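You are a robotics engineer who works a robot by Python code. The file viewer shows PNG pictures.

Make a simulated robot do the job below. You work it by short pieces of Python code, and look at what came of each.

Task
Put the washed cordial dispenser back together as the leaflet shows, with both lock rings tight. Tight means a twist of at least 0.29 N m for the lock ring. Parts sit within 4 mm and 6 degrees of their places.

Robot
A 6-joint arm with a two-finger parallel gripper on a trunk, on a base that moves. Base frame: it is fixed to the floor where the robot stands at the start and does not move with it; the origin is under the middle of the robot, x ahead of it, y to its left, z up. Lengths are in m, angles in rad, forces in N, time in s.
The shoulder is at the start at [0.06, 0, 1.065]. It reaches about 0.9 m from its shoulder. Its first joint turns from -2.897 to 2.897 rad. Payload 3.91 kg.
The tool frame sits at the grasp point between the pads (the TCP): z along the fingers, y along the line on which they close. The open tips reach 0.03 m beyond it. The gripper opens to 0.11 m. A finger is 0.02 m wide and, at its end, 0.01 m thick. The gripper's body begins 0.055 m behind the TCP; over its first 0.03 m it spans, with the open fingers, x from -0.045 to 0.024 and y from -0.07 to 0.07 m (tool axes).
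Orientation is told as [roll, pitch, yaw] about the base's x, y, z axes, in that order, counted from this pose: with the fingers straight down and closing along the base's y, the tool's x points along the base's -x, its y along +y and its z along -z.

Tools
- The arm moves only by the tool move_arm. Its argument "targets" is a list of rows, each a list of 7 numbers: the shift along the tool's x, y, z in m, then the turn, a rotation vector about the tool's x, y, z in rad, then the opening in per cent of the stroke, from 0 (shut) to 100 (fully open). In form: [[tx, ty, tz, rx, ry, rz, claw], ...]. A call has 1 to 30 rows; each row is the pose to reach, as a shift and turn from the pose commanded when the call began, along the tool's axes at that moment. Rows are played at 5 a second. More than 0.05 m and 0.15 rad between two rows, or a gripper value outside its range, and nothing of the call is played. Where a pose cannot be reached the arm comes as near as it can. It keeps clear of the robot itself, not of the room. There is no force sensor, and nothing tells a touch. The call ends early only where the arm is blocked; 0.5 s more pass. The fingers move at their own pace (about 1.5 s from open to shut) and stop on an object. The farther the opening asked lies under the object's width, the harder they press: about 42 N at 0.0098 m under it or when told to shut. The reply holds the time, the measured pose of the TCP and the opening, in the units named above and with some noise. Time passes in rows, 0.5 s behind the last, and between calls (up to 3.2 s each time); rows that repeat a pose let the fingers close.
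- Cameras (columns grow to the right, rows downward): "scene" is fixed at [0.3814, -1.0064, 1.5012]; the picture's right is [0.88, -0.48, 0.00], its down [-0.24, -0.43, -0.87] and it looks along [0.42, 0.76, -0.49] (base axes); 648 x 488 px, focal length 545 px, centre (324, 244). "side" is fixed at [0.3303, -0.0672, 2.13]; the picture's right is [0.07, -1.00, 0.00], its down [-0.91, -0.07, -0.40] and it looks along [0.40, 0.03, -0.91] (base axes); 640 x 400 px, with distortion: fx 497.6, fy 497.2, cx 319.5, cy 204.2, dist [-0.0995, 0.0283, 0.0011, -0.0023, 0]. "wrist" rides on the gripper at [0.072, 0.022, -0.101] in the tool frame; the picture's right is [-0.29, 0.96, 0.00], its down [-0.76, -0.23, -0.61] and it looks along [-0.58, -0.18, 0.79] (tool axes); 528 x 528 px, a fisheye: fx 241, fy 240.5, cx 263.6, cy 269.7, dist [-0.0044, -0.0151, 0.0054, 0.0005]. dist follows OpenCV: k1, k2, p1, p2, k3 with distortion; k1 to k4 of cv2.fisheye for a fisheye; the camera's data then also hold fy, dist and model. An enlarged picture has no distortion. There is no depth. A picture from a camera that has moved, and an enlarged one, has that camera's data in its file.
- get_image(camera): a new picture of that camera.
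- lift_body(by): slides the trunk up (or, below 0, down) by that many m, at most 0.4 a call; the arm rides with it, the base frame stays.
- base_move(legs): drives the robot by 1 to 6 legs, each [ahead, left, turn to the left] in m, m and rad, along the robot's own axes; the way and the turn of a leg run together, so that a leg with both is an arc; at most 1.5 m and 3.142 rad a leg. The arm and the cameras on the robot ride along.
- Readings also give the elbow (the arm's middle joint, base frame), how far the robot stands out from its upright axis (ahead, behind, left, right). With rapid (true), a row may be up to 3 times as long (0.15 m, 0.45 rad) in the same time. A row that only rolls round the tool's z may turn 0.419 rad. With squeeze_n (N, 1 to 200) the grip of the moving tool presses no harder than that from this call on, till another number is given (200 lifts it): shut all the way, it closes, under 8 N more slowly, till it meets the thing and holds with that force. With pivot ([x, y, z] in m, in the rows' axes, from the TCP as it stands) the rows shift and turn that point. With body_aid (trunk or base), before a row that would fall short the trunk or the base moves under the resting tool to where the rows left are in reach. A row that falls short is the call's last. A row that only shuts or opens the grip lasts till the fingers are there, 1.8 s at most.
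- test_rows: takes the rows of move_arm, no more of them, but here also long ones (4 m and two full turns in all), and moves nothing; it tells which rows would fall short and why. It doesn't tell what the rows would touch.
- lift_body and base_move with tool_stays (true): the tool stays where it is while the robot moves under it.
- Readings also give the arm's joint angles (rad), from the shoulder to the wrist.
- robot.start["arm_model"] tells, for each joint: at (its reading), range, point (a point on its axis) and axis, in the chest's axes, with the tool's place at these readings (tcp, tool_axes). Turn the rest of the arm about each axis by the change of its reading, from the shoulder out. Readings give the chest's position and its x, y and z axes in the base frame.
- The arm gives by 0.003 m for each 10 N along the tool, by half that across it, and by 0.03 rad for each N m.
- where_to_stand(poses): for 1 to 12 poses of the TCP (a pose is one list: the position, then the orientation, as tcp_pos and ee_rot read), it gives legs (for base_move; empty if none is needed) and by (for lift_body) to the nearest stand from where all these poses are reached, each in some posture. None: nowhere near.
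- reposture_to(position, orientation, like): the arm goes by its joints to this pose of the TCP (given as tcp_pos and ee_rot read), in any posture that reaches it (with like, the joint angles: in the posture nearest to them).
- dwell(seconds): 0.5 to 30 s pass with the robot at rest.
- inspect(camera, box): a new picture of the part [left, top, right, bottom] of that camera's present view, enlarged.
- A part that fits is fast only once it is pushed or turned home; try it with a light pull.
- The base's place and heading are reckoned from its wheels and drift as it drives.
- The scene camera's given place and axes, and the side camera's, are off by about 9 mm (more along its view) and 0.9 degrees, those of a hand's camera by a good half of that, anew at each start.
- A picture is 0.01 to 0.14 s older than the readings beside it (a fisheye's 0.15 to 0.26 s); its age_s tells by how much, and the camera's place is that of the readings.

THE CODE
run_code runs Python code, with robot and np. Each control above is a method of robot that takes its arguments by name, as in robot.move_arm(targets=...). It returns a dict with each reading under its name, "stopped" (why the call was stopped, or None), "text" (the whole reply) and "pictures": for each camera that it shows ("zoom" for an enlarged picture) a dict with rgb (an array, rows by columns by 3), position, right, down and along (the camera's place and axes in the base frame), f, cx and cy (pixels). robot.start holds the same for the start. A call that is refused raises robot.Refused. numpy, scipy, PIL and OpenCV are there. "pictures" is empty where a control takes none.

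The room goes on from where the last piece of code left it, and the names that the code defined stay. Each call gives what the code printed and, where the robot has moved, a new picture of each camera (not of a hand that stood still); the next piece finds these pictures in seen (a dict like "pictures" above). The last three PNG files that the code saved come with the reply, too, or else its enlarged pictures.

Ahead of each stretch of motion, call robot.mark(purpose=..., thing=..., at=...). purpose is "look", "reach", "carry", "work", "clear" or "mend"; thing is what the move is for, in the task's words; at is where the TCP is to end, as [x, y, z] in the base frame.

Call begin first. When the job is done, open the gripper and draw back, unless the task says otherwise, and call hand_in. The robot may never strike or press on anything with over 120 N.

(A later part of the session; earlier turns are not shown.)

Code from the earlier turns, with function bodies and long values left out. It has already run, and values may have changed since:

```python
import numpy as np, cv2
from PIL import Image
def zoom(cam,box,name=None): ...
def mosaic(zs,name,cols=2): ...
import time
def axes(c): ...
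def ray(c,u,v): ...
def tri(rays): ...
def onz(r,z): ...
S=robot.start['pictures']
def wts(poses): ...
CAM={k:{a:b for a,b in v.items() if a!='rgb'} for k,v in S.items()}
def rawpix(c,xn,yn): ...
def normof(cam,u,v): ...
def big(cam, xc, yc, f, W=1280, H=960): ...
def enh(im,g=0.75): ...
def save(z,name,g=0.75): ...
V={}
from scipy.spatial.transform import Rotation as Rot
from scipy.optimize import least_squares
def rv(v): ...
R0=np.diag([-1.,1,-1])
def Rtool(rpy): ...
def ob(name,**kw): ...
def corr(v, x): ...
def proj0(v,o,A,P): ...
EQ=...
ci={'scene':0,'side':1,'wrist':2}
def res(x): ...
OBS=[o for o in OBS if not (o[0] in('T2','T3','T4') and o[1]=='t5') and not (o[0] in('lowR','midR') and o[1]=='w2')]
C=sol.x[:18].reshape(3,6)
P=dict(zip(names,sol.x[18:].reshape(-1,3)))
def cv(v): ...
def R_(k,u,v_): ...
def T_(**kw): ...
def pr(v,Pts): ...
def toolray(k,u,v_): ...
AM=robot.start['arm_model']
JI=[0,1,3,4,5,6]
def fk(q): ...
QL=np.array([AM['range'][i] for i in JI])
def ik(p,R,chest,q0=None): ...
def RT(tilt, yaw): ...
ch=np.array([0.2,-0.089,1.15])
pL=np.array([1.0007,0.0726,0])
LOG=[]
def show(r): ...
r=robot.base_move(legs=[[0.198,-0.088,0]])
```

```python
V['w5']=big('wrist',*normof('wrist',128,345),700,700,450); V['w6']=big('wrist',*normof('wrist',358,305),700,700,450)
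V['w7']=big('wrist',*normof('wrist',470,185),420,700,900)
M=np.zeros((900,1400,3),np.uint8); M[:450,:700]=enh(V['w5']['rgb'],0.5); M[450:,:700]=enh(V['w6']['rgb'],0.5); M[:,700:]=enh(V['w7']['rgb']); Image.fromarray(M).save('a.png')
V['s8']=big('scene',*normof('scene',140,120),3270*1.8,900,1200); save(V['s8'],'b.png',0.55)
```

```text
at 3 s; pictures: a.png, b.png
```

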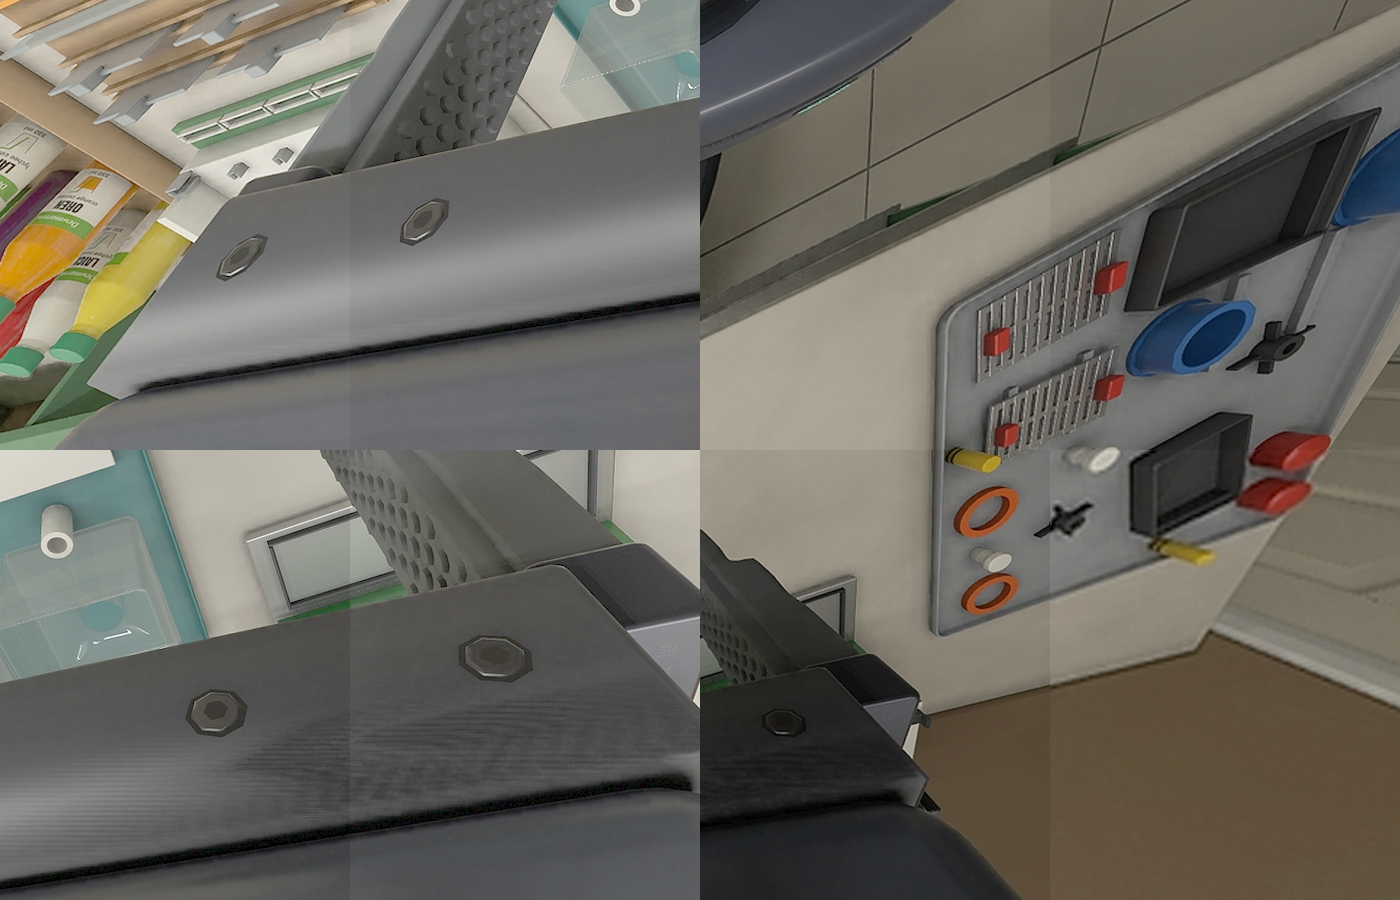

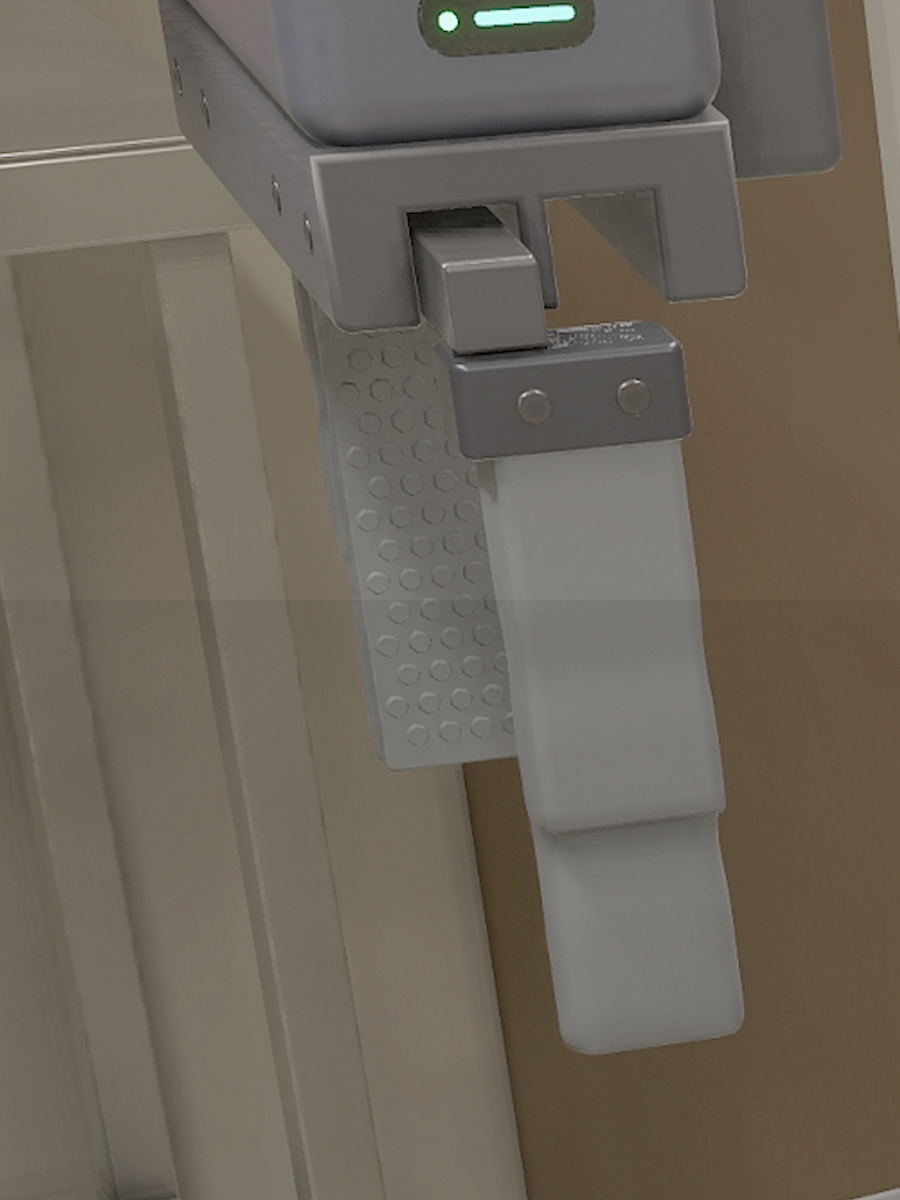

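```python
az=np.arctan2(0.2905,0.957); el=np.radians(37.5)
XA=np.array([[-np.sin(az),np.cos(az),0],[-np.cos(el)*np.cos(az),-np.cos(el)*np.sin(az),-np.sin(el)],[-np.sin(el)*np.cos(az),-np.sin(el)*np.sin(az),np.cos(el)]])
XP=np.array([0.072,0.022,-0.102])
SHOT={}
def addshot(k,r,w,stand):
    R1=Rtool(r['ee_rot']); R2=axes(w).T@XA; R=Rot.from_matrix([R1,R2]).mean().as_matrix()
    p1=np.array(r['tcp_pos']); p2=np.array(w['position'])-R@XP
    SHOT[k]=dict(p=(p1+p2)/2,R=R,stand=stand,d=np.zeros(6),open=r['opening']); return p1,p2
print(addshot(0,robot.start,S['wrist'],0)); print(addshot(1,LOG[-1],seen['wrist'],1))
for k,v in V.items(): v['shot']=1 if k in('s7','s8','w4','w5','w6','w7','t6','t7') else 0
STAND={0:np.zeros(3),1:np.zeros(3)}; REF=1
def planar(s):
    return rv([0,0,s[2]]),np.array([s[0],s[1],0])
def toolpose(k,d=None,st=None):
    s=SHOT[k]; d=s['d'] if d is None else d; Rs,ts=planar(STAND[s['stand']] if st is None else st)
    return Rs@(s['p']+d[3:])+ts, Rs@rv(d[:3])@s['R']
def campose(cam,x,tp=None):
    if cam=='wrist':
        A=(XA.T@rv(x[:3])).T; o=XP+XA.T@x[3:]; return tp[0]+tp[1]@o, A@tp[1].T
    return corr(CAM[cam],x)
def cv(v):
    if v.get('fixed'): return v
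    o,A=campose(v['cam'],C[ci[v['cam']]],toolpose(v['shot'])); w=dict(v); w.update(position=o,right=A[0],down=A[1],along=A[2],fixed=True); return w
ob('lLfl',w4=(709,316),s=1);ob('lLfr',w4=(440,425),s=1);ob('lLbl',w4=(829,645),s=1);ob('lLbr',w4=(599,720),s=1);ob('lRfl',w4=(406,443),s=1);ob('lRfr',w4=(167,534),s=1);ob('lRbl',w4=(564,734),s=1)
ob('tapL',w4=(738,772),s=1);ob('tapR',w4=(446,861),s=1);ob('knobL',w4=(643,563));ob('knobR',w4=(366,664));ob('T4',w4=(400,153),s=1);ob('T5',w4=(107,306),t5=(1086,250),s=1)
ob('fRfr',w4=(1069,768));ob('fRbr',w4=(1104,874));ob('T1',w7=(168,168),s=1);ob('T0',w7=(401,45),s=1)
ob('impA',w7=(590,346));ob('impB',w7=(373,519));ob('sealA',w7=(288,513));ob('sealB',w7=(291,596));ob('capA',w7=(403,460),s=2);ob('capB',w7=(299,562),s=2);ob('pisN',w7=(292,464),s=2);ob('ringB',w7=(512,337),s=2)
ob('@a-',w5=(241,256),s8=(308,233));ob('@b-',w5=(424,221),s8=(276,194));ob('@b+',w6=(216,263),s8=(205,108));ob('@a+',w6=(495,209),s8=(178,76))
ob('@h--',s8=(748,298),s=3);ob('@h+-',s8=(335,334),w5=(224,196),s=3);ob('@h++',w6=(565,114),s8=(181,131),s=3)
ob('@p+-',w4=(301,687),s=5);ob('@p--',w4=(368,793),s=5);ob('@p++',w4=(1119,455),s8=(386,771),s=4);ob('@p-+',w4=(1133,598),s=5)
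TP0={'@a-':(0.023,-0.044,-0.063),'@b-':(0.023,-0.022,-0.063),'@b+':(0.023,0.022,-0.063),'@a+':(0.023,0.044,-0.063),'@h--':(-0.023,-0.055,-0.055),'@h+-':(0.023,-0.055,-0.055),'@h++':(0.023,0.055,-0.055),'@p+-':(0.01,-0.055,0.03),'@p--':(-0.01,-0.055,0.03),'@p++':(0.01,0.055,0.03),'@p-+':(-0.01,0.055,0.03)}
for n,p in TP0.items(): P[n]=np.array(p,float)
P['T5']=np.array([0.525,-1.02,0])
def extra(P,st):
    r=[]
    for g in EQ:
        zz=np.array([P[n][2] for n in g]); r+=list((zz-zz.mean())/0.0003)
    r+=[P['T%d'%i][2]/0.0005 for i in range(6)]
    Rs,ts=planar(st[0]); rr=np.array([np.hypot(*(P['scr%d'%i]-ts)[:2]) for i in range(1,7)]); r+=list((rr-rr.mean())/0.001)
    for a_,b_ in (('pinL','postL'),('pinR','postR'),('gTL','gBL'),('gTR','gBR')): r+=list((P[a_]-P[b_])[:2]/0.0005)
    m=np.array([1,-1,1]); mx=np.array([-1,1,1])
    for a_,b_,mm in (('@a-','@a+',m),('@b-','@b+',m),('@h+-','@h++',m),('@h--','@h+-',mx),('@p+-','@p++',m),('@p--','@p-+',m),('@p+-','@p--',mx)): r+=list((P[a_]*mm-P[b_])/0.0001)
    r+=list((P['@a-']-P['@b-'])[[0,2]]/0.0001)+[(P['@a-'][0]-P['@h+-'][0]-0.0003)/0.0004]
    r+=list((P['@p++']-[0.01,0.055,0.03])/[0.001,0.0005,0.0005])+[(P['@h++'][2]+0.055)/0.0007]
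    return r
from scipy.sparse import lil_matrix
def BA(verbose=True):
    global C
    nm=sorted({o[0] for o in OBS}); sh=sorted({V[o[1]]['shot'] for o in OBS}); sts=[s for s in STAND if s!=REF]
    for n in nm:
        if n not in P: P[n]=tri([R_(o[1],*o[2]) for o in OBS if o[0]==n])[0]
    x0=np.concatenate([C.ravel()]+[STAND[s] for s in sts]+[SHOT[k]['d'] for k in sh]+[P[n] for n in nm])
    i1=18+3*len(sts); i2=i1+6*len(sh)
    pid=np.array([nm.index(o[0]) for o in OBS]); ist=np.array([o[0][0]=='@' for o in OBS]); sid=np.array([sh.index(V[o[1]]['shot']) for o in OBS])
    cid=np.array([ci[V[o[1]]['cam']] for o in OBS]); cid2=np.where(cid==2,2+sid,cid)
    F=np.array([V[o[1]]['f'] for o in OBS]); UV=np.array([(o[2][0]-V[o[1]]['cx'],o[2][1]-V[o[1]]['cy']) for o in OBS]); SG=np.array([o[3] for o in OBS])
    def f(x,ret=False):
        Cc=x[:18].reshape(3,6); st=dict(zip(sts,x[18:i1].reshape(-1,3))); st[REF]=np.zeros(3); D=x[i1:i2].reshape(-1,6); PP=x[i2:].reshape(-1,3)
        tp=[toolpose(k,D[i],st[SHOT[k]['stand']]) for i,k in enumerate(sh)]
        cp=[campose('scene',Cc[0]),campose('side',Cc[1])]+[campose('wrist',Cc[2],t) for t in tp]
        Q=PP[pid].copy(); TPp=np.array([t[0] for t in tp])[sid]; TR=np.array([t[1] for t in tp])[sid]
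        Q[ist]=(TPp+np.einsum('nij,nj->ni',TR,Q))[ist]
        q=np.einsum('nij,nj->ni',np.array([c[1] for c in cp])[cid2],Q-np.array([c[0] for c in cp])[cid2])
        e=F[:,None]*q[:,:2]/q[:,2:]-UV
        if ret: return e
        r=[(e/SG[:,None]).ravel(),(Cc/np.outer([1,1,0.55],[0.011]*3+[0.007]*3)).ravel(),(D/([0.001]*3+[0.0005]*3)).ravel(),(x[18:i1].reshape(-1,3)/[0.004,0.004,0.006]).ravel(),extra(dict(zip(nm,PP)),st)]
        return np.concatenate(r)
    s=least_squares(f,x0,loss='soft_l1',x_scale=0.001,max_nfev=25); x=s.x
    C=x[:18].reshape(3,6)
    for k,v in zip(sts,x[18:i1].reshape(-1,3)): STAND[k]=v
    for k,v in zip(sh,x[i1:i2].reshape(-1,6)): SHOT[k]['d']=v
    P.update(zip(nm,x[i2:].reshape(-1,3))); e=f(x,True)
    if verbose:
        print('rms',np.sqrt(np.mean(s.fun**2)),'\n',C,'\n',STAND); 
        for k in sh[-6:]: print('shot',k,SHOT[k]['d']*1000)
        print('big:',[(o[0],o[1],ee.round(1).tolist()) for o,ee in zip(OBS,e) if np.abs(ee).max()>2*o[3]])
t=time.time(); BA(); print(time.time()-t)
for n in ('pinL','pinR','lowL','ctrL','T0','T1','T2','redB','knobR','@a+','@b+','@h++','@p++'): print(n,P[n])
```

```text
(array([ 0.3108, -0.161 ,  1.186 ]), array([ 0.3105, -0.1618,  1.1865]))
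(array([ 0.5082, -0.2482,  1.2717]), array([ 0.5085, -0.2473,  1.2727]))
rms 0.4480558515279042 
 [[ 0.0075 -0.0157 -0.0287  0.0064  0.0026  0.0087]
 [-0.002  -0.0045 -0.0021  0.0038 -0.0022  0.0013]
 [ 0.0013  0.0003 -0.0002  0.0048  0.0015  0.0015]] 
 {0: array([ 0.0008,  0.0006, -0.0002]), 1: array([0., 0., 0.])}
shot 0 [ 0.0693  0.1016 -0.2225  0.0309  0.1614  0.2807]
shot 1 [ 0.1276  0.0779 -0.1897 -0.0567  0.0019 -0.2133]
big: [('fRfr', 'w4', [1.4, 4.7]), ('impB', 'w7', [1.0, 4.3])]
3.21024227142334
pinL [1.0009 0.0783 1.0858]
pinR [ 1.0189 -0.0667  1.0857]
lowL [0.442  0.5782 0.1278]
ctrL [0.4205 0.5806 0.8492]
T0 [0.3219 0.983  0.    ]
T1 [ 0.3639  0.5818 -0.0001]
T2 [0.4049 0.1817 0.    ]
redB [0.8196 0.5668 0.8807]
knobR [ 0.652  -0.4814  0.894 ]
@a+ [ 0.0232  0.0466 -0.0642]
@b+ [ 0.0232  0.0255 -0.0642]
@h++ [ 0.0229  0.0562 -0.0552]
@p++ [0.0099 0.0559 0.0301]
at 3 s; pictures: none, as the robot has not moved
```

```python
from scipy.spatial.transform import Slerp
from scipy.ndimage import gaussian_filter, map_coordinates
CMD=dict(p=np.array([0.5084,-0.2480,1.272]),R=Rtool([0,0,0.0005]),g=0.11)
def W(p,R=None,g=None,r=0.0,v=0.04,w=0.125): return dict(p=np.array(p,float),R=R,g=g,r=r,v=v,w=w)
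def tcp_of(tip,R): return np.array(tip,float)-0.03*R[:,2]
def plan(wps,acc=0.016,start=None):
    st=dict(start or CMD); st.update(r=0,v=0.04,w=0.125); L=[st]
    for w in wps:
        w=dict(w); w['R']=L[-1]['R'] if w['R'] is None else w['R']; w['g']=L[-1]['g'] if w['g'] is None else w['g']; L.append(w)
    n=len(L)-1; Pp=np.array([w['p'] for w in L]); sl=Slerp(np.arange(n+1),Rot.from_matrix([w['R'] for w in L])); ln=np.maximum(np.linalg.norm(np.diff(Pp,axis=0),axis=1),1e-6)
    U=np.linspace(0,n,n*300+1); X=np.stack([np.interp(U,np.arange(n+1),Pp[:,k]) for k in range(3)],1)
    for i in range(1,n):
        if L[i]['r']>0:
            a=min(L[i]['r']/ln[i-1],0.5 if L[i-1]['r']>0 else 0.9); b=min(L[i]['r']/ln[i],0.5 if L[i+1]['r']>0 else 0.9)
            A=Pp[i]+a*(Pp[i-1]-Pp[i]); B=Pp[i]+b*(Pp[i+1]-Pp[i]); m=(U>i-a)&(U<i+b); t=np.where(U[m]<i,0.5*(U[m]-i+a)/a,0.5+0.5*(U[m]-i)/b)[:,None]
            X[m]=(1-t)**2*A+2*t*(1-t)*Pp[i]+t*t*B
    RR=sl(U); dp=np.linalg.norm(np.diff(X,axis=0),axis=1); da=(RR[1:]*RR[:-1].inv()).magnitude(); seg=np.minimum(U[:-1].astype(int),n-1)+1
    vs=np.array([w['v'] for w in L])[seg]; ws=np.array([w['w'] for w in L])[seg]
    ds=np.maximum(np.maximum(dp,da*0.3),1e-9); vm=ds/np.maximum(np.maximum(dp/vs,da/ws),1e-9); vm=np.r_[0.002,np.minimum(vm[1:],vm[:-1]),0.002]
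    for i in range(1,n):
        if L[i]['r']==0:
            d1=(Pp[i]-Pp[i-1])/ln[i-1]; d2=(Pp[i+1]-Pp[i])/ln[i]
            if ln[i]>1e-4 and ln[i-1]>1e-4 and d1@d2<0.95: vm[i*300]=0.004
    for i in range(1,len(vm)): vm[i]=min(vm[i],np.sqrt(vm[i-1]**2+2*acc*ds[i-1]))
    for i in range(len(vm)-2,-1,-1): vm[i]=min(vm[i],np.sqrt(vm[i+1]**2+2*acc*ds[i]))
    T=np.r_[0,np.cumsum(2*ds/(vm[1:]+vm[:-1]))]; N=max(1,int(np.ceil(T[-1]))); tt=np.linspace(0,T[-1],N+1)[1:]; uu=np.clip(np.interp(tt,T,U),0,n)
    return [(np.array([np.interp(u,U,X[:,k]) for k in range(3)]),sl([u])[0].as_matrix(),L[min(int(np.ceil(u-1e-9)),n)]['g']) for u in uu]
def rows_of(ps,c=None):
    c=c or CMD; return [[*map(float,c['R'].T@(p-c['p'])),*map(float,Rot.from_matrix(c['R'].T@R).as_rotvec()),float(np.clip(g/0.11*100,0,100))] for p,R,g in ps]
ERR=[]
def play(ps,test=True,**kw):
    for i in range(0,len(ps),30):
        part=ps[i:i+30]; rows=rows_of(part)
        if test:
            tx=robot.test_rows(targets=rows)['text']
            if 'short' in tx and not tx.startswith('no'): print('TEST:',tx); raise RuntimeError('rows short')
        r=robot.move_arm(targets=rows,**kw); LOG.append({k:v for k,v in r.items() if k!='pictures'})
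        CMD.update(p=part[-1][0].copy(),R=part[-1][1].copy(),g=part[-1][2])
        e=(np.array(r['tcp_pos'])-CMD['p'])*1000; er=Rot.from_matrix(Rtool(r['ee_rot'])@CMD['R'].T).as_rotvec()*1000; ERR.append(np.r_[e,er])
        print('n',len(rows),'t',r['time_s'],'tcp',r['tcp_pos'],'err mm',e.round(1),'mrad',er.round(0),'open',r['opening'],'q',np.round(r['joint angles'],2)[JI],'chest z',r['chest position'][2])
        if r['stopped']: print('STOPPED',r['text']); raise RuntimeError('stopped')
    return r
def go(*wps,**kw): return play(plan(list(wps)),**kw)
def grip(g,**kw): return play([(CMD['p'],CMD['R'],g)],test=False,**kw)
def hd(yaw): return np.array([np.cos(np.radians(yaw)),np.sin(np.radians(yaw)),0])
UP=np.array([0,0,1.])
def rect(c,yaw,lx,ly,z):
    a=hd(yaw); b=hd(yaw+90); c=np.array([c[0],c[1],z]); return np.array([c+a*sx*lx/2+b*sy*ly/2 for sx,sy in((-1,1),(1,1),(1,-1),(-1,-1),(-1,1))])
def circ(c,r,z,n=72,a0=0,a1=360):
    t=np.radians(np.linspace(a0,a1,n+1)); return np.stack([c[0]+r*np.cos(t),c[1]+r*np.sin(t),np.full_like(t,z)],1)
def overlay(v,lines,g=0.7,col=(0,255,255)):
    v=V[v] if isinstance(v,str) else v; im=enh(v['rgb'],g).copy(); im2=im.copy()
    for L in lines:
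        q=pr(v,L)-0.5
        if np.abs(q).max()<2e4: cv2.polylines(im2,[np.round(q*16).astype(np.int32)],False,col,1,cv2.LINE_AA,4)
    return (0.35*im+0.65*im2).astype(np.uint8)
def crop(v,Pc,half,scale=1.0):
    v=V[v] if isinstance(v,str) else v; u=pr(v,Pc)[0]; hw,hh=(half,half) if np.isscalar(half) else half
    M=np.array([[scale,0,(hw-u[0])*scale+0.5*(scale-1)],[0,scale,(hh-u[1])*scale+0.5*(scale-1)]]); w=dict(v)
    w['rgb']=cv2.warpAffine(v['rgb'],M,(int(2*hw*scale),int(2*hh*scale)),flags=cv2.INTER_CUBIC); w['f']=v['f']*scale; w['cx']=(v['cx']+hw-u[0])*scale; w['cy']=(v['cy']+hh-u[1])*scale; return w
def fitrect(pts):
    pts=np.array(pts); c=pts.mean(0); a=(pts[1]+pts[2]-pts[0]-pts[3])/2; b=(pts[0]+pts[1]-pts[2]-pts[3])/2
    la,lb=np.linalg.norm(a[:2]),np.linalg.norm(b[:2]); ya=np.degrees(np.arctan2(a[1],a[0])); yb=np.degrees(np.arctan2(b[1],b[0]))-90
    return c,(ya*la**2+yb*lb**2)/(la**2+lb**2),la,lb
for n,kw in dict(tAfl=dict(t1=(355,957),s1=(158,340)),tAbl=dict(t1=(365,778),s1=(326,297)),tAbr=dict(t1=(626,755),s1=(414,382)),tAfr=dict(t1=(623,935),s1=(247,428)),
   tBfl=dict(t1=(364,450),s1=(620,218)),tBbl=dict(t1=(313,235),s1=(790,154)),tBbr=dict(t1=(474,183),s1=(891,191)),tBfr=dict(t1=(528,392),s1=(723,261))).items(): P[n]=T_(**kw)[0]
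RC={k:fitrect([P[k+s] for s in('fl','bl','br','fr')]) for k in('tA','tB','fL','fR','g1','g2','lL','lR')}
for k,v in RC.items(): print(k,v)
ls=[rect(RC['tA'][0],RC['tA'][1],0.076,0.111,z) for z in(0.8535,0.8795)]+[rect(RC['tB'][0],RC['tB'][1],0.111,0.076,z) for z in(0.8535,0.8795)]
mosaic([overlay(crop(v,RC[k][0]-[0,0,0.01],(170,140),1.9),ls) for k in('tA','tB') for v in('s1','t1')],'a.png')
print('rim',T_(s1=(385,597),t1=(993,903)))
print(robot.test_rows(targets=[[0,0,0.01,0,0,0,100]])['text'])
```

```text
tA (array([0.5344, 0.3758, 0.879 ]), np.float64(9.634655396732398), np.float64(0.07410786835054461), np.float64(0.10970352891127078))
tB (array([0.7697, 0.46  , 0.8796]), np.float64(25.222885368492314), np.float64(0.10815661771118806), np.float64(0.07346751366233405))
fL (array([0.8568, 0.0606, 0.8698]), np.float64(6.934368741960742), np.float64(0.08205970028341998), np.float64(0.11809906847928668))
fR (array([ 0.8746, -0.0844,  0.8697]), np.float64(7.0126013719532), np.float64(0.08242766712475741), np.float64(0.11827432929051482))
g1 (array([0.5566, 0.2544, 0.8569]), np.float64(15.478400287995882), np.float64(0.06612037742103417), np.float64(0.10134727294954111))
g2 (array([0.649 , 0.2864, 0.8648]), np.float64(13.09785257365945), np.float64(0.0659696736084758), np.float64(0.10180925822708185))
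lL (array([ 0.6407, -0.3298,  0.8696]), np.float64(3.7665134306807526), np.float64(0.1711260165836188), np.float64(0.13159908990663355))
lR (array([ 0.6519, -0.4816,  0.8696]), np.float64(2.8739218416116645), np.float64(0.1711588805556222), np.float64(0.1314424639018209))
rim (array([0.5333, 0.1673, 0.8665]), [np.float64(0.00044728114883331476), np.float64(0.00044728114883321377)])
every row is in reach
at 3 s; pictures: scene, wrist, side, a.png
```

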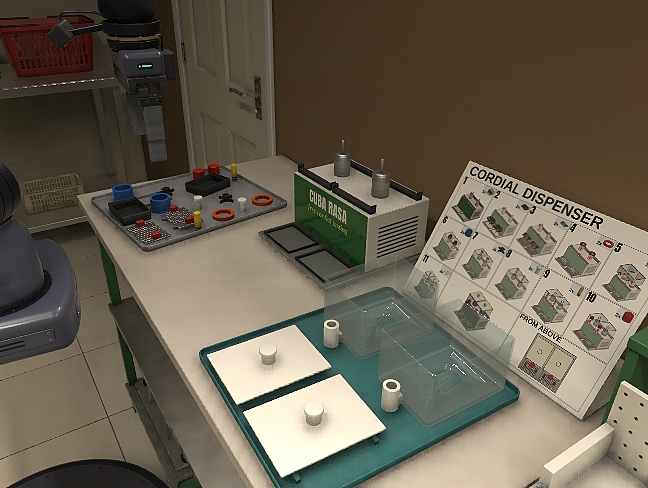

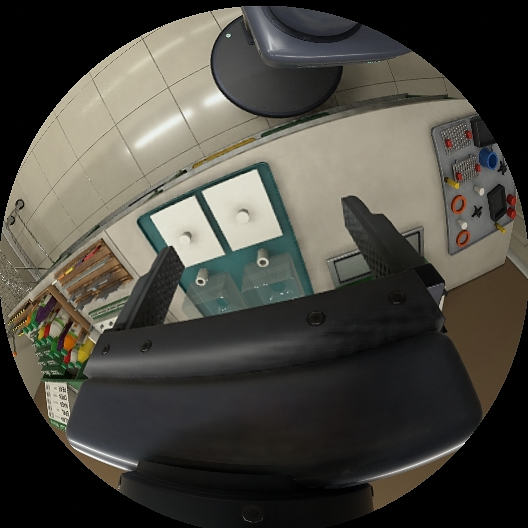

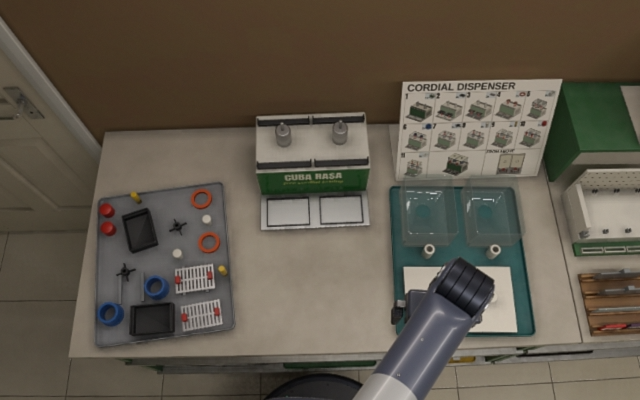

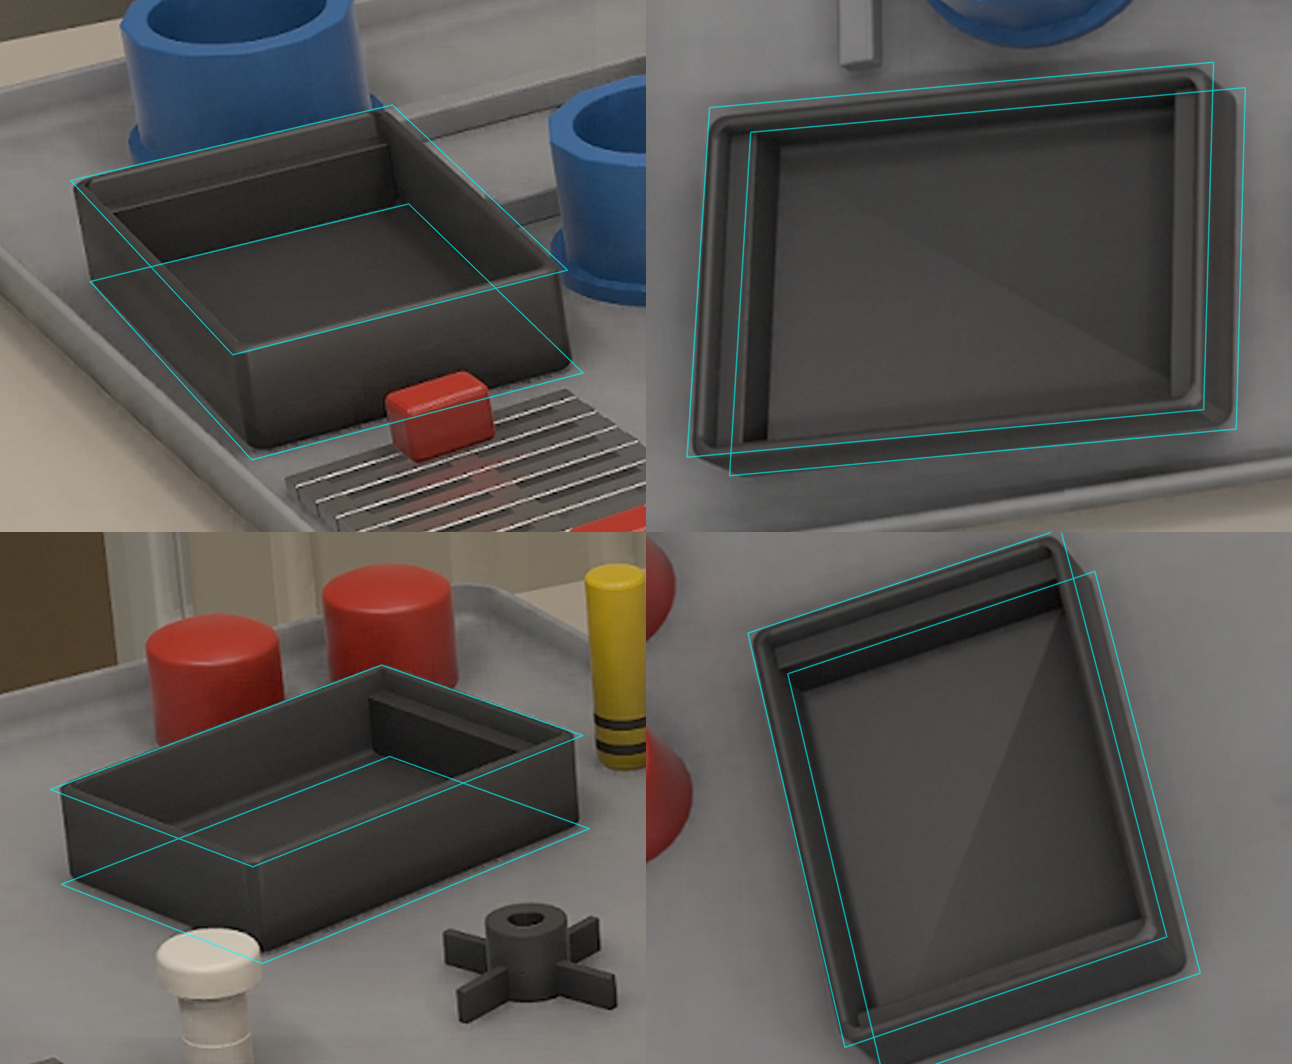

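```python
NS=[1]; STANDNOW=[1]
def shot(r=None):
    # register the present pose; returns shot number
    w=robot.get_image(camera='wrist')['pictures']['wrist']; NS[0]+=1; addshot(NS[0],LOG[-1],w,STANDNOW[0]); return NS[0]
def view(cam,Pc,f,Wd=1280,H=960,name=None):
    o,A=campose(cam,C[ci[cam]],toolpose(NS[0])); q=A@(np.array(Pc)-o); v=big(cam,q[0]/q[2],q[1]/q[2],f,Wd,H); v['shot']=NS[0]
    if name: V[name]=v
    return v
c,yaw,_,_=RC['tA']; RA=RT(0,yaw+90); tipA=c-0.0355*hd(yaw); tipA[2]=0.869
robot.mark(purpose='reach',thing='drip tray',at=tcp_of(tipA,RA).tolist())
go(W([0.56,0.15,1.12],RT(0,65),0.024,r=0.2),W(tcp_of(tipA+0.05*UP,RA),RA,0.024))
shot(); v=view('wrist',c+[0.03,0.02,0],700,1400,1100,'w8')
Image.fromarray(overlay(v,ls)).save('a.png')
v=view('scene',CMD['p']+[0,0,0.02],3270,700,900,'s9'); save(v,'b.png',0.6)
```

```text
n 20 t 8.5 tcp [0.4981, 0.3692, 0.9487] err mm [-1.3 -0.7 -0.3] mrad [-0. -4.  1.] open 0.0244 q [-1.08  0.92  1.33 -0.    0.88 -0.65] chest z 1.1461
at 8 s; pictures: scene, wrist, side, a.png, b.png
```

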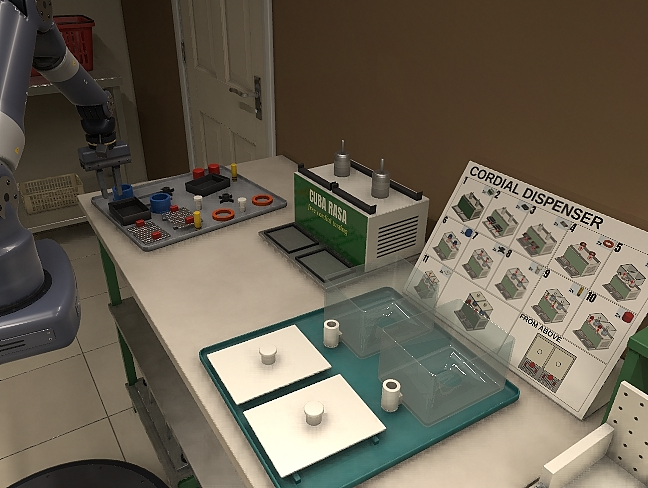

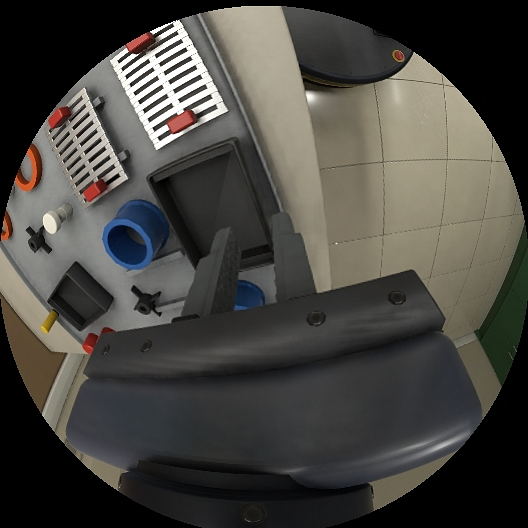

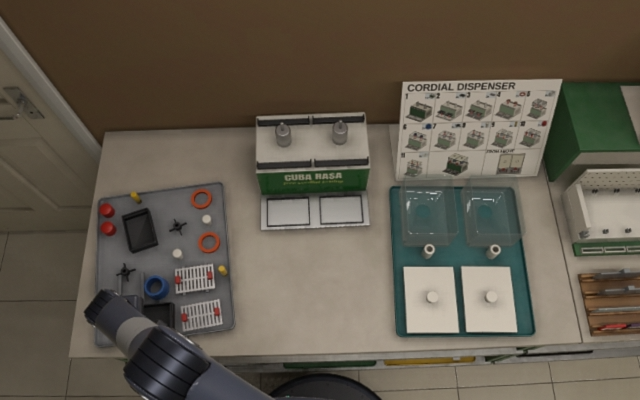

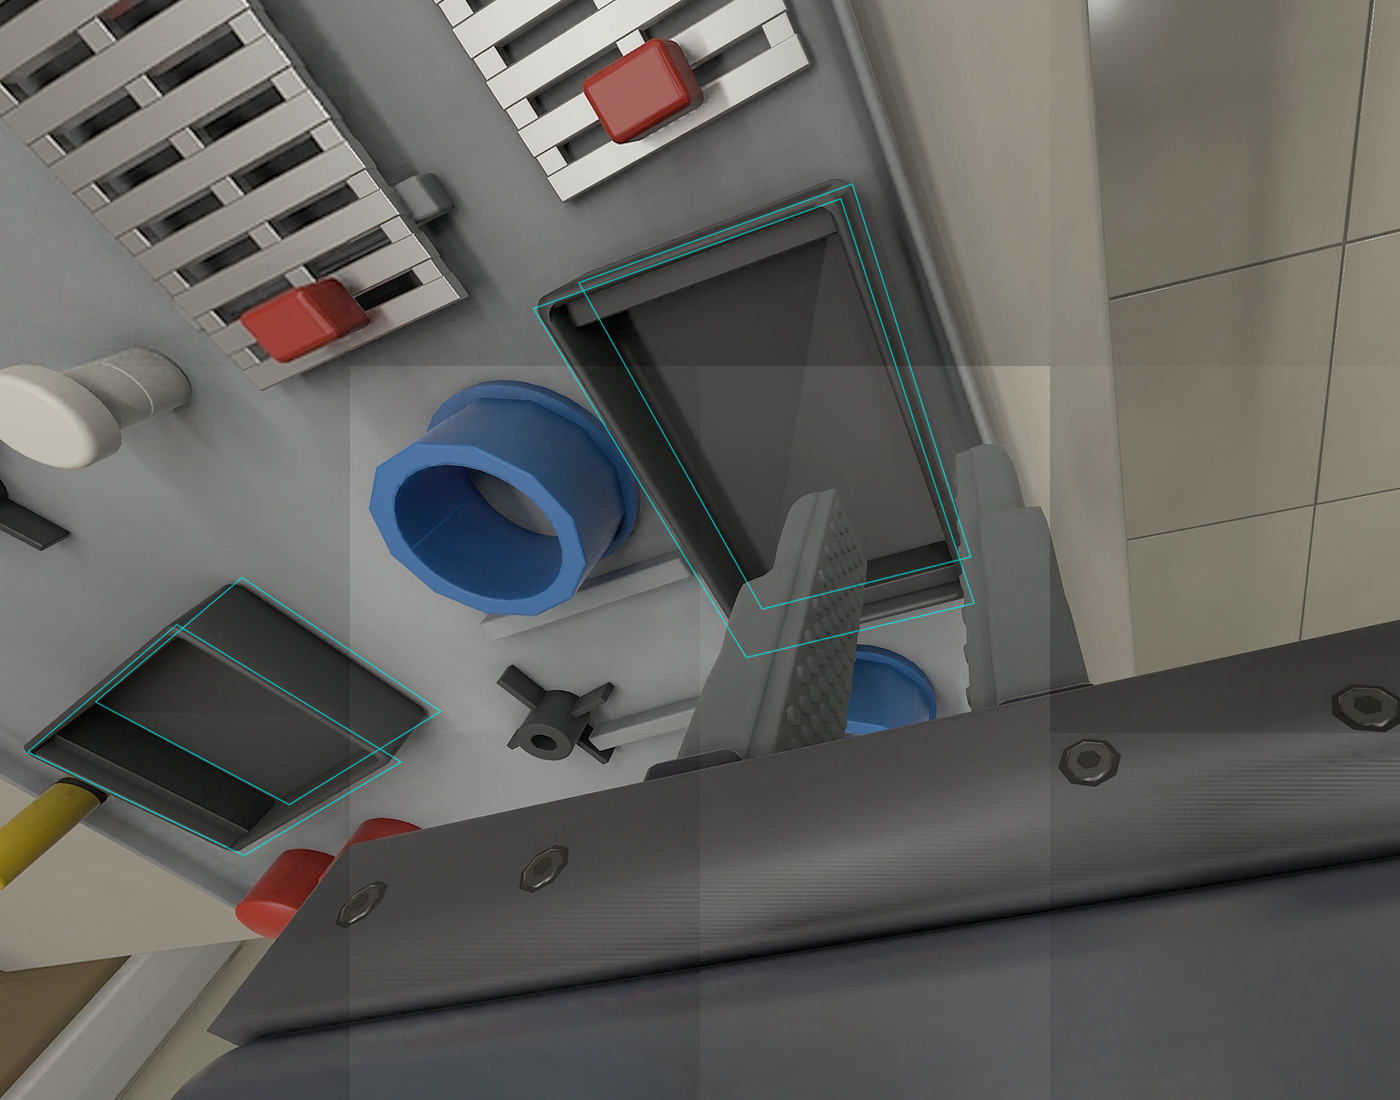

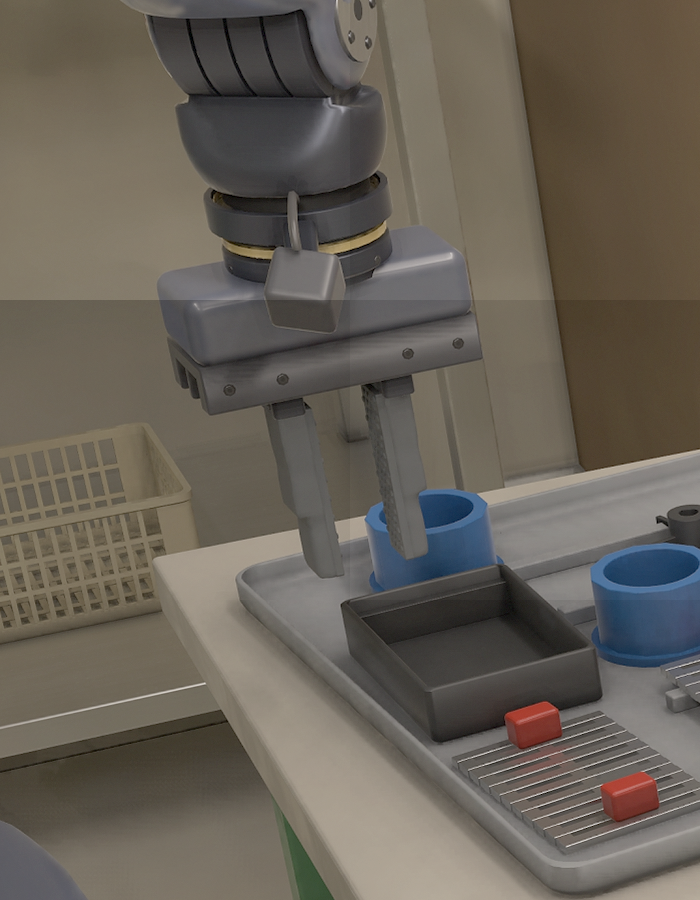

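```python
ob('g1bl',w8=(562,201));ob('g1fl',w8=(809,63));ob('g2fl',w8=(466,295));ob('g2bl',w8=(262,391),s=2);ob('impA',w8=(544,743));ob('ringB',w8=(477,531),s=3)
ob('@a+',s9=(229,390),w8=(1367,708),s=1);ob('@b+',s9=(282,379),w8=(1089,762),s=1);ob('@b-',s9=(408,353),w8=(544,868),s=1);ob('@a-',s9=(458,343),w8=(361,903),s=1)
BA()
def rects():
    for n,kw in dict(tAfl=dict(t1=(355,957),s1=(158,340)),tAbl=dict(t1=(365,778),s1=(326,297)),tAbr=dict(t1=(626,755),s1=(414,382)),tAfr=dict(t1=(623,935),s1=(247,428)),
       tBfl=dict(t1=(364,450),s1=(620,218)),tBbl=dict(t1=(313,235),s1=(790,154)),tBbr=dict(t1=(474,183),s1=(891,191)),tBfr=dict(t1=(528,392),s1=(723,261))).items(): P[n]=T_(**kw)[0]
    RC.update({k:fitrect([P[k+s] for s in('fl','bl','br','fr')]) for k in('tA','tB','fL','fR','g1','g2','lL','lR')})
rects(); print(RC['tA'],RC['fL'],P['pinL'])
c,yaw,_,_=RC['tA']; RA=RT(0,yaw+90); tipA=c-0.0355*hd(yaw); tipA[2]=0.869
go(W(tcp_of(tipA,RA)+[0.0007,0,0],RA,0.024,v=0.025)); grip(0,squeeze_n=42)
cf,yf,_,_=RC['fL']; RD=RT(0,yf+90); tipD=cf-0.0355*hd(yf); tipD[2]=0.8625+0.0155
robot.mark(purpose='carry',thing='drip tray',at=tcp_of(tipD,RD).tolist())
go(W(CMD['p']+0.10*UP,r=0.06),W(tcp_of(tipD,RD)+0.095*UP-0.01*hd(yf),RD,r=0.07),W(tcp_of(tipD,RD)+0.02*UP,RD,v=0.03))
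shot()
fr=[rect(cf,yf,0.0822,0.1182,cf[2])]
tp=toolpose(NS[0]); ct=tp[0]+tp[1]@[0,-0.0355,0.03]
ls=fr+[rect(ct,yf,0.074,0.110,ct[2]+dz) for dz in(-0.0155,0.0105)]
v=view('wrist',cf+[-0.01,0,0.01],800,1400,1100,'w9'); Image.fromarray(overlay(v,ls)).save('a.png')
v=view('scene',cf+[0,-0.03,0.03],3270*1.5,1200,1000,'s10'); Image.fromarray(overlay(v,ls,0.6)).save('b.png')
```

```text
rms 0.4678790452746904 
 [[ 0.0067 -0.015  -0.0287  0.0053  0.0021  0.0102]
 [-0.0024 -0.0046 -0.0017  0.0052 -0.002   0.0045]
 [ 0.0018 -0.0001 -0.0001  0.0048  0.0015  0.0024]] 
 {0: array([ 0.0014, -0.0001, -0.0002]), 1: array([0., 0., 0.])}
shot 0 [ 0.1672  0.1821 -0.2892  0.0283  0.2247  0.3482]
shot 1 [ 0.0183 -0.0759 -0.3249 -0.0976 -0.2903 -0.372 ]
shot 2 [-0.1213  0.1763  0.1969  0.0275  0.312  -0.0247]
big: [('g2fl', 't1', [0.5, 4.2]), ('fRfr', 'w4', [1.3, 4.7]), ('impB', 'w7', [0.9, 4.2])]
(array([0.5346, 0.3734, 0.8793]), np.float64(9.6034644953387), np.float64(0.07390755982086689), np.float64(0.10945062358655555)) (array([0.8559, 0.0589, 0.8703]), np.float64(6.9146358778568615), np.float64(0.08181440890232655), np.float64(0.11772533408483583)) [0.9995 0.0764 1.0858]
n 4 t 9.5 tcp [0.5004, 0.3665, 0.8994] err mm [ 0.1 -0.9  0.4] mrad [-0. -4.  2.] open 0.0244 q [-1.08  1.02  1.33 -0.    0.78 -0.66] chest z 1.1461
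n 1 t 10.3 tcp [0.5002, 0.3664, 0.8994] err mm [-0.1 -1.   0.4] mrad [-3. -2.  2.] open 0.0018 q [-1.08  1.02  1.33 -0.    0.78 -0.66] chest z 1.1461
n 17 t 14.9 tcp [0.8196, 0.0545, 0.926] err mm [-1.1 -0.1 -2. ] mrad [-1.  3.  1.] open 0.0018 q [-0.24  1.1   1.03  0.    1.01 -1.45] chest z 1.1471
at 15 s; pictures: scene, wrist, side, a.png, b.png
```

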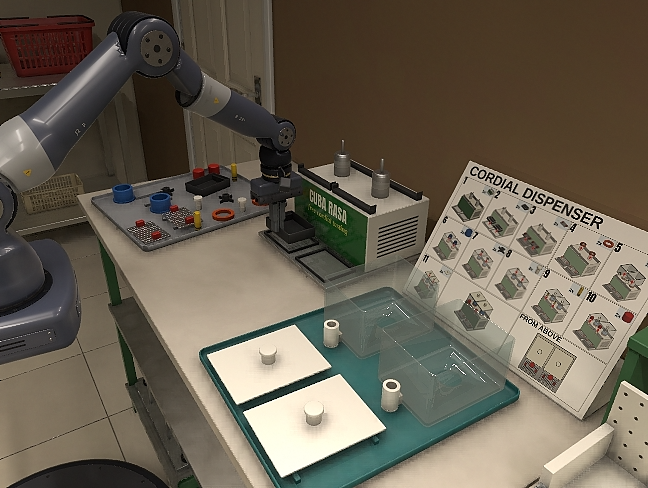

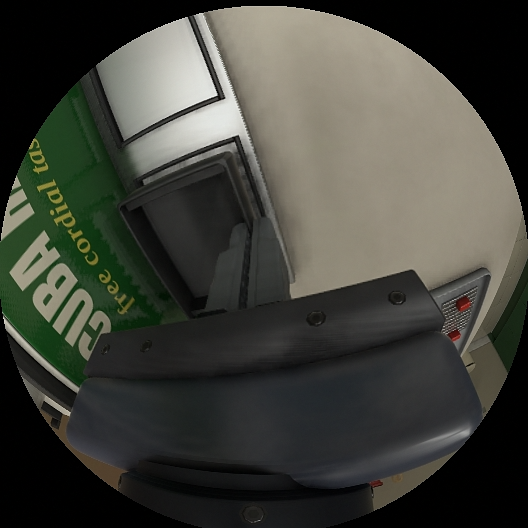

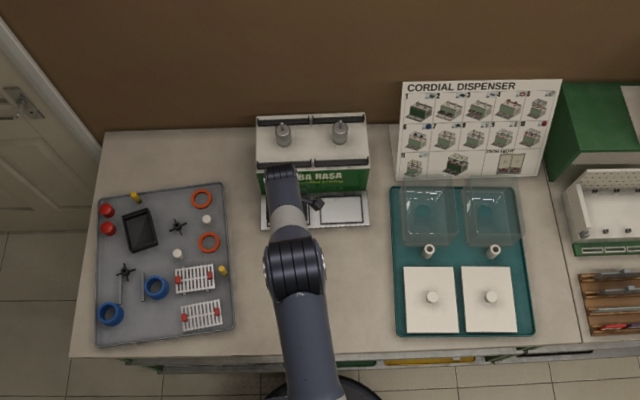

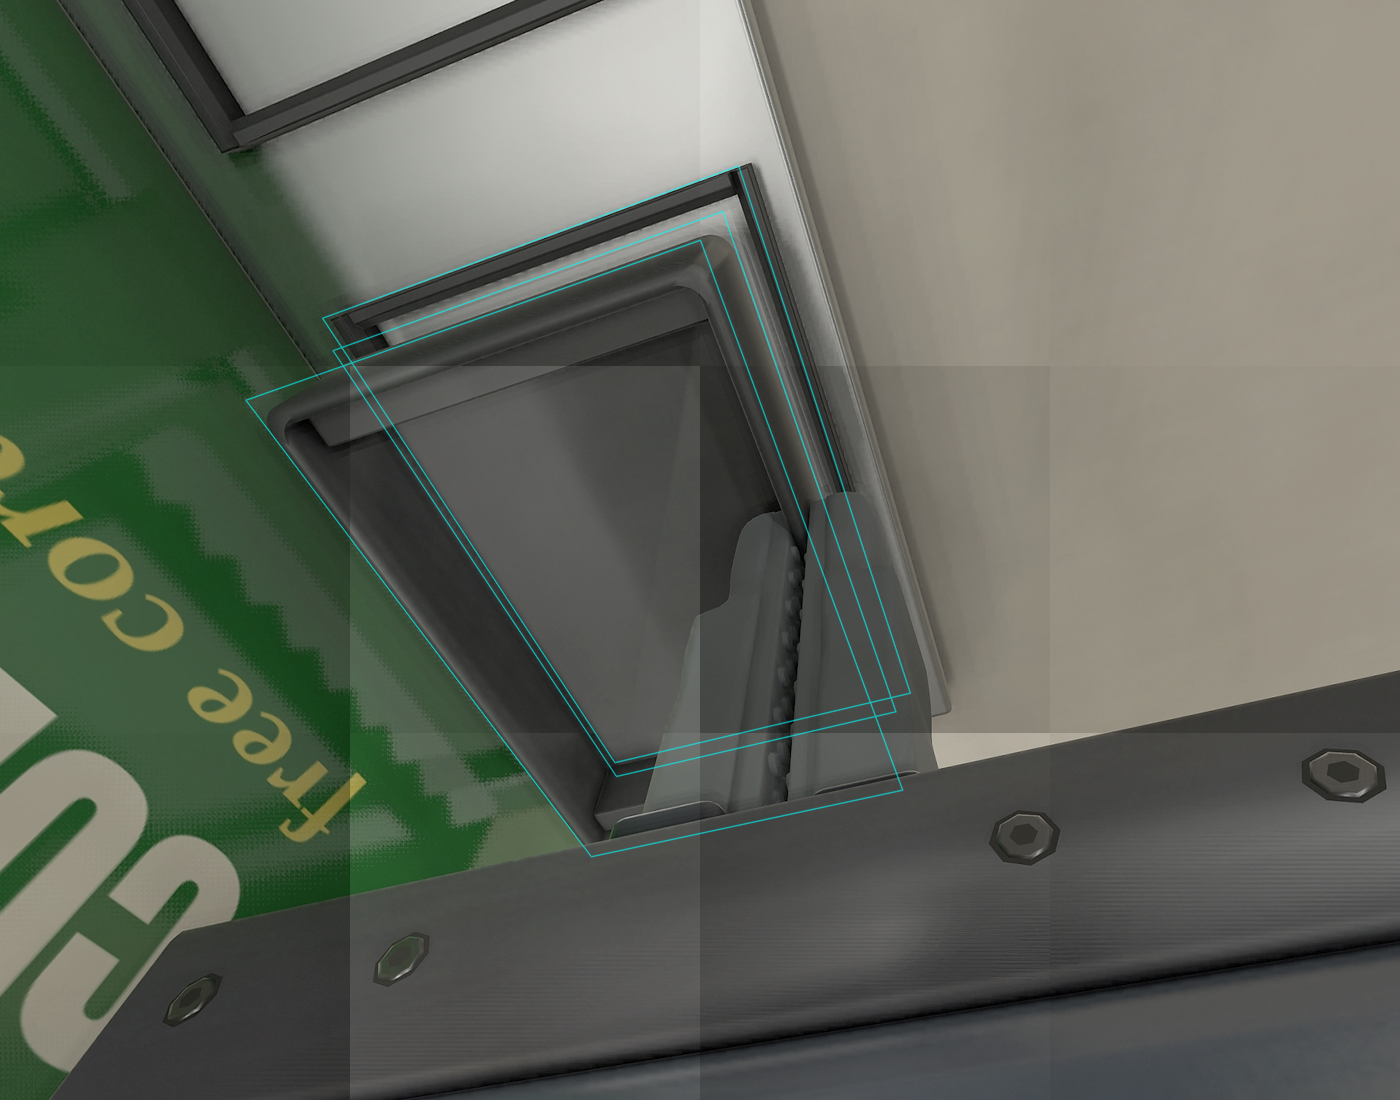

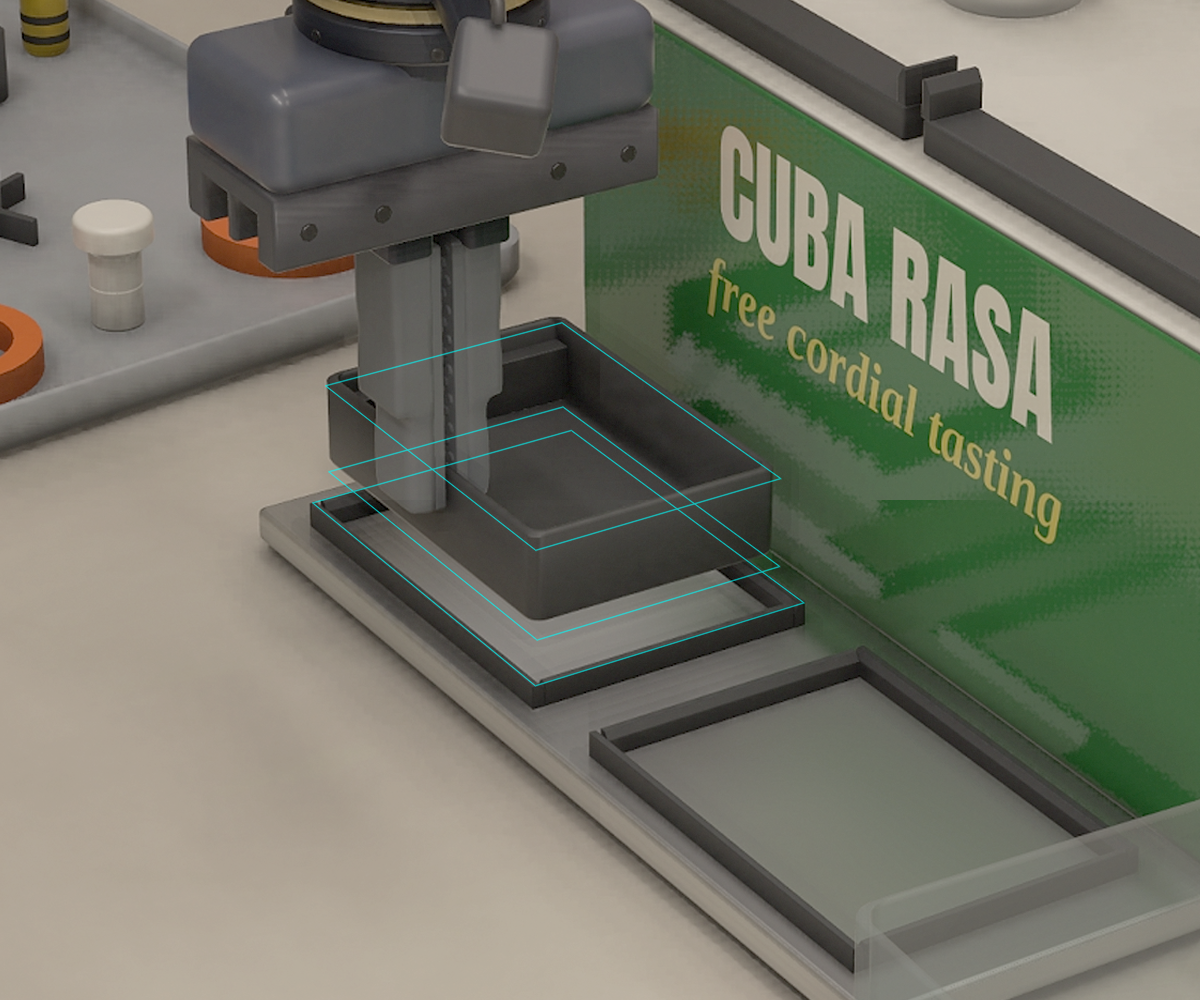

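```python
ob('@a+',s10=(309,232),s=1.2);ob('@b+',s10=(382,214),s=1.2);ob('@b-',s10=(558,170),s=1.2);ob('@a-',s10=(628,153),s=1.2)
ob('fLfr',w9=(751,165),s=3);ob('fLbr',w9=(329,319),s=3);ob('fRbl',w9=(222,151),s=3)
BA(); rects(); cf,yf,la,lb=RC['fL']; print(RC['fL']); tp=toolpose(NS[0]); print(tp[0]-CMD['p'],Rot.from_matrix(tp[1]@CMD['R'].T).as_rotvec())
def box(c,R,l): # corner loops of a box, centre c, axes R
    a=[c+R@(np.array([sx,sy,sz])*l/2) for sz in(-1,1) for sx,sy in((-1,1),(1,1),(1,-1),(-1,-1),(-1,1))]; return [np.array(a[:5]),np.array(a[5:])]
ct=tp[0]+tp[1]@[0,-0.0355,0.0325]; print('tray',ct,ct-cf)
ls=[rect(cf,yf,la,lb,cf[2])]+box(ct,tp[1],np.array([0.110,0.074,0.026]))
mosaic([overlay(crop('w9',ct+[0,-0.04,0],(330,220),1.9),ls,0.5),overlay(crop('s10',ct,(330,220),1.9),ls,0.5)],'a.png',1)
```

```text
rms 0.5055649703124591 
 [[ 0.0064 -0.0151 -0.0276  0.0054  0.0025  0.0099]
 [-0.0033 -0.0045 -0.0012  0.0052 -0.0028  0.0047]
 [ 0.0028 -0.0005  0.0001  0.0048  0.0017  0.0024]] 
 {0: array([ 0.0012,  0.0001, -0.0003]), 1: array([0., 0., 0.])}
shot 0 [ 0.1333  0.0785 -0.3292  0.0763  0.227   0.2375]
shot 1 [ 0.0736  0.0064 -0.408  -0.0339 -0.3685 -0.7256]
shot 2 [-0.0218  0.461   0.2209  0.0196  0.4685 -0.3608]
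shot 3 [-0.2321 -0.1433  0.0169 -0.0547 -0.0331  1.6459]
big: [('g2fl', 't1', [0.6, 4.0]), ('fRfr', 'w4', [1.4, 4.8]), ('impB', 'w7', [1.0, 4.2]), ('fLfr', 'w9', [-6.7, 0.1])]
(array([0.8557, 0.0588, 0.8695]), np.float64(6.82587155429567), np.float64(0.08255974723478707), np.float64(0.11766275899965417))
[-0.0007  0.0004 -0.0002] [-0.0026  0.0044  0.0002]
tray [0.8551 0.0592 0.8952] [-0.0006  0.0003  0.0257]
at 15 s; pictures: a.png
```

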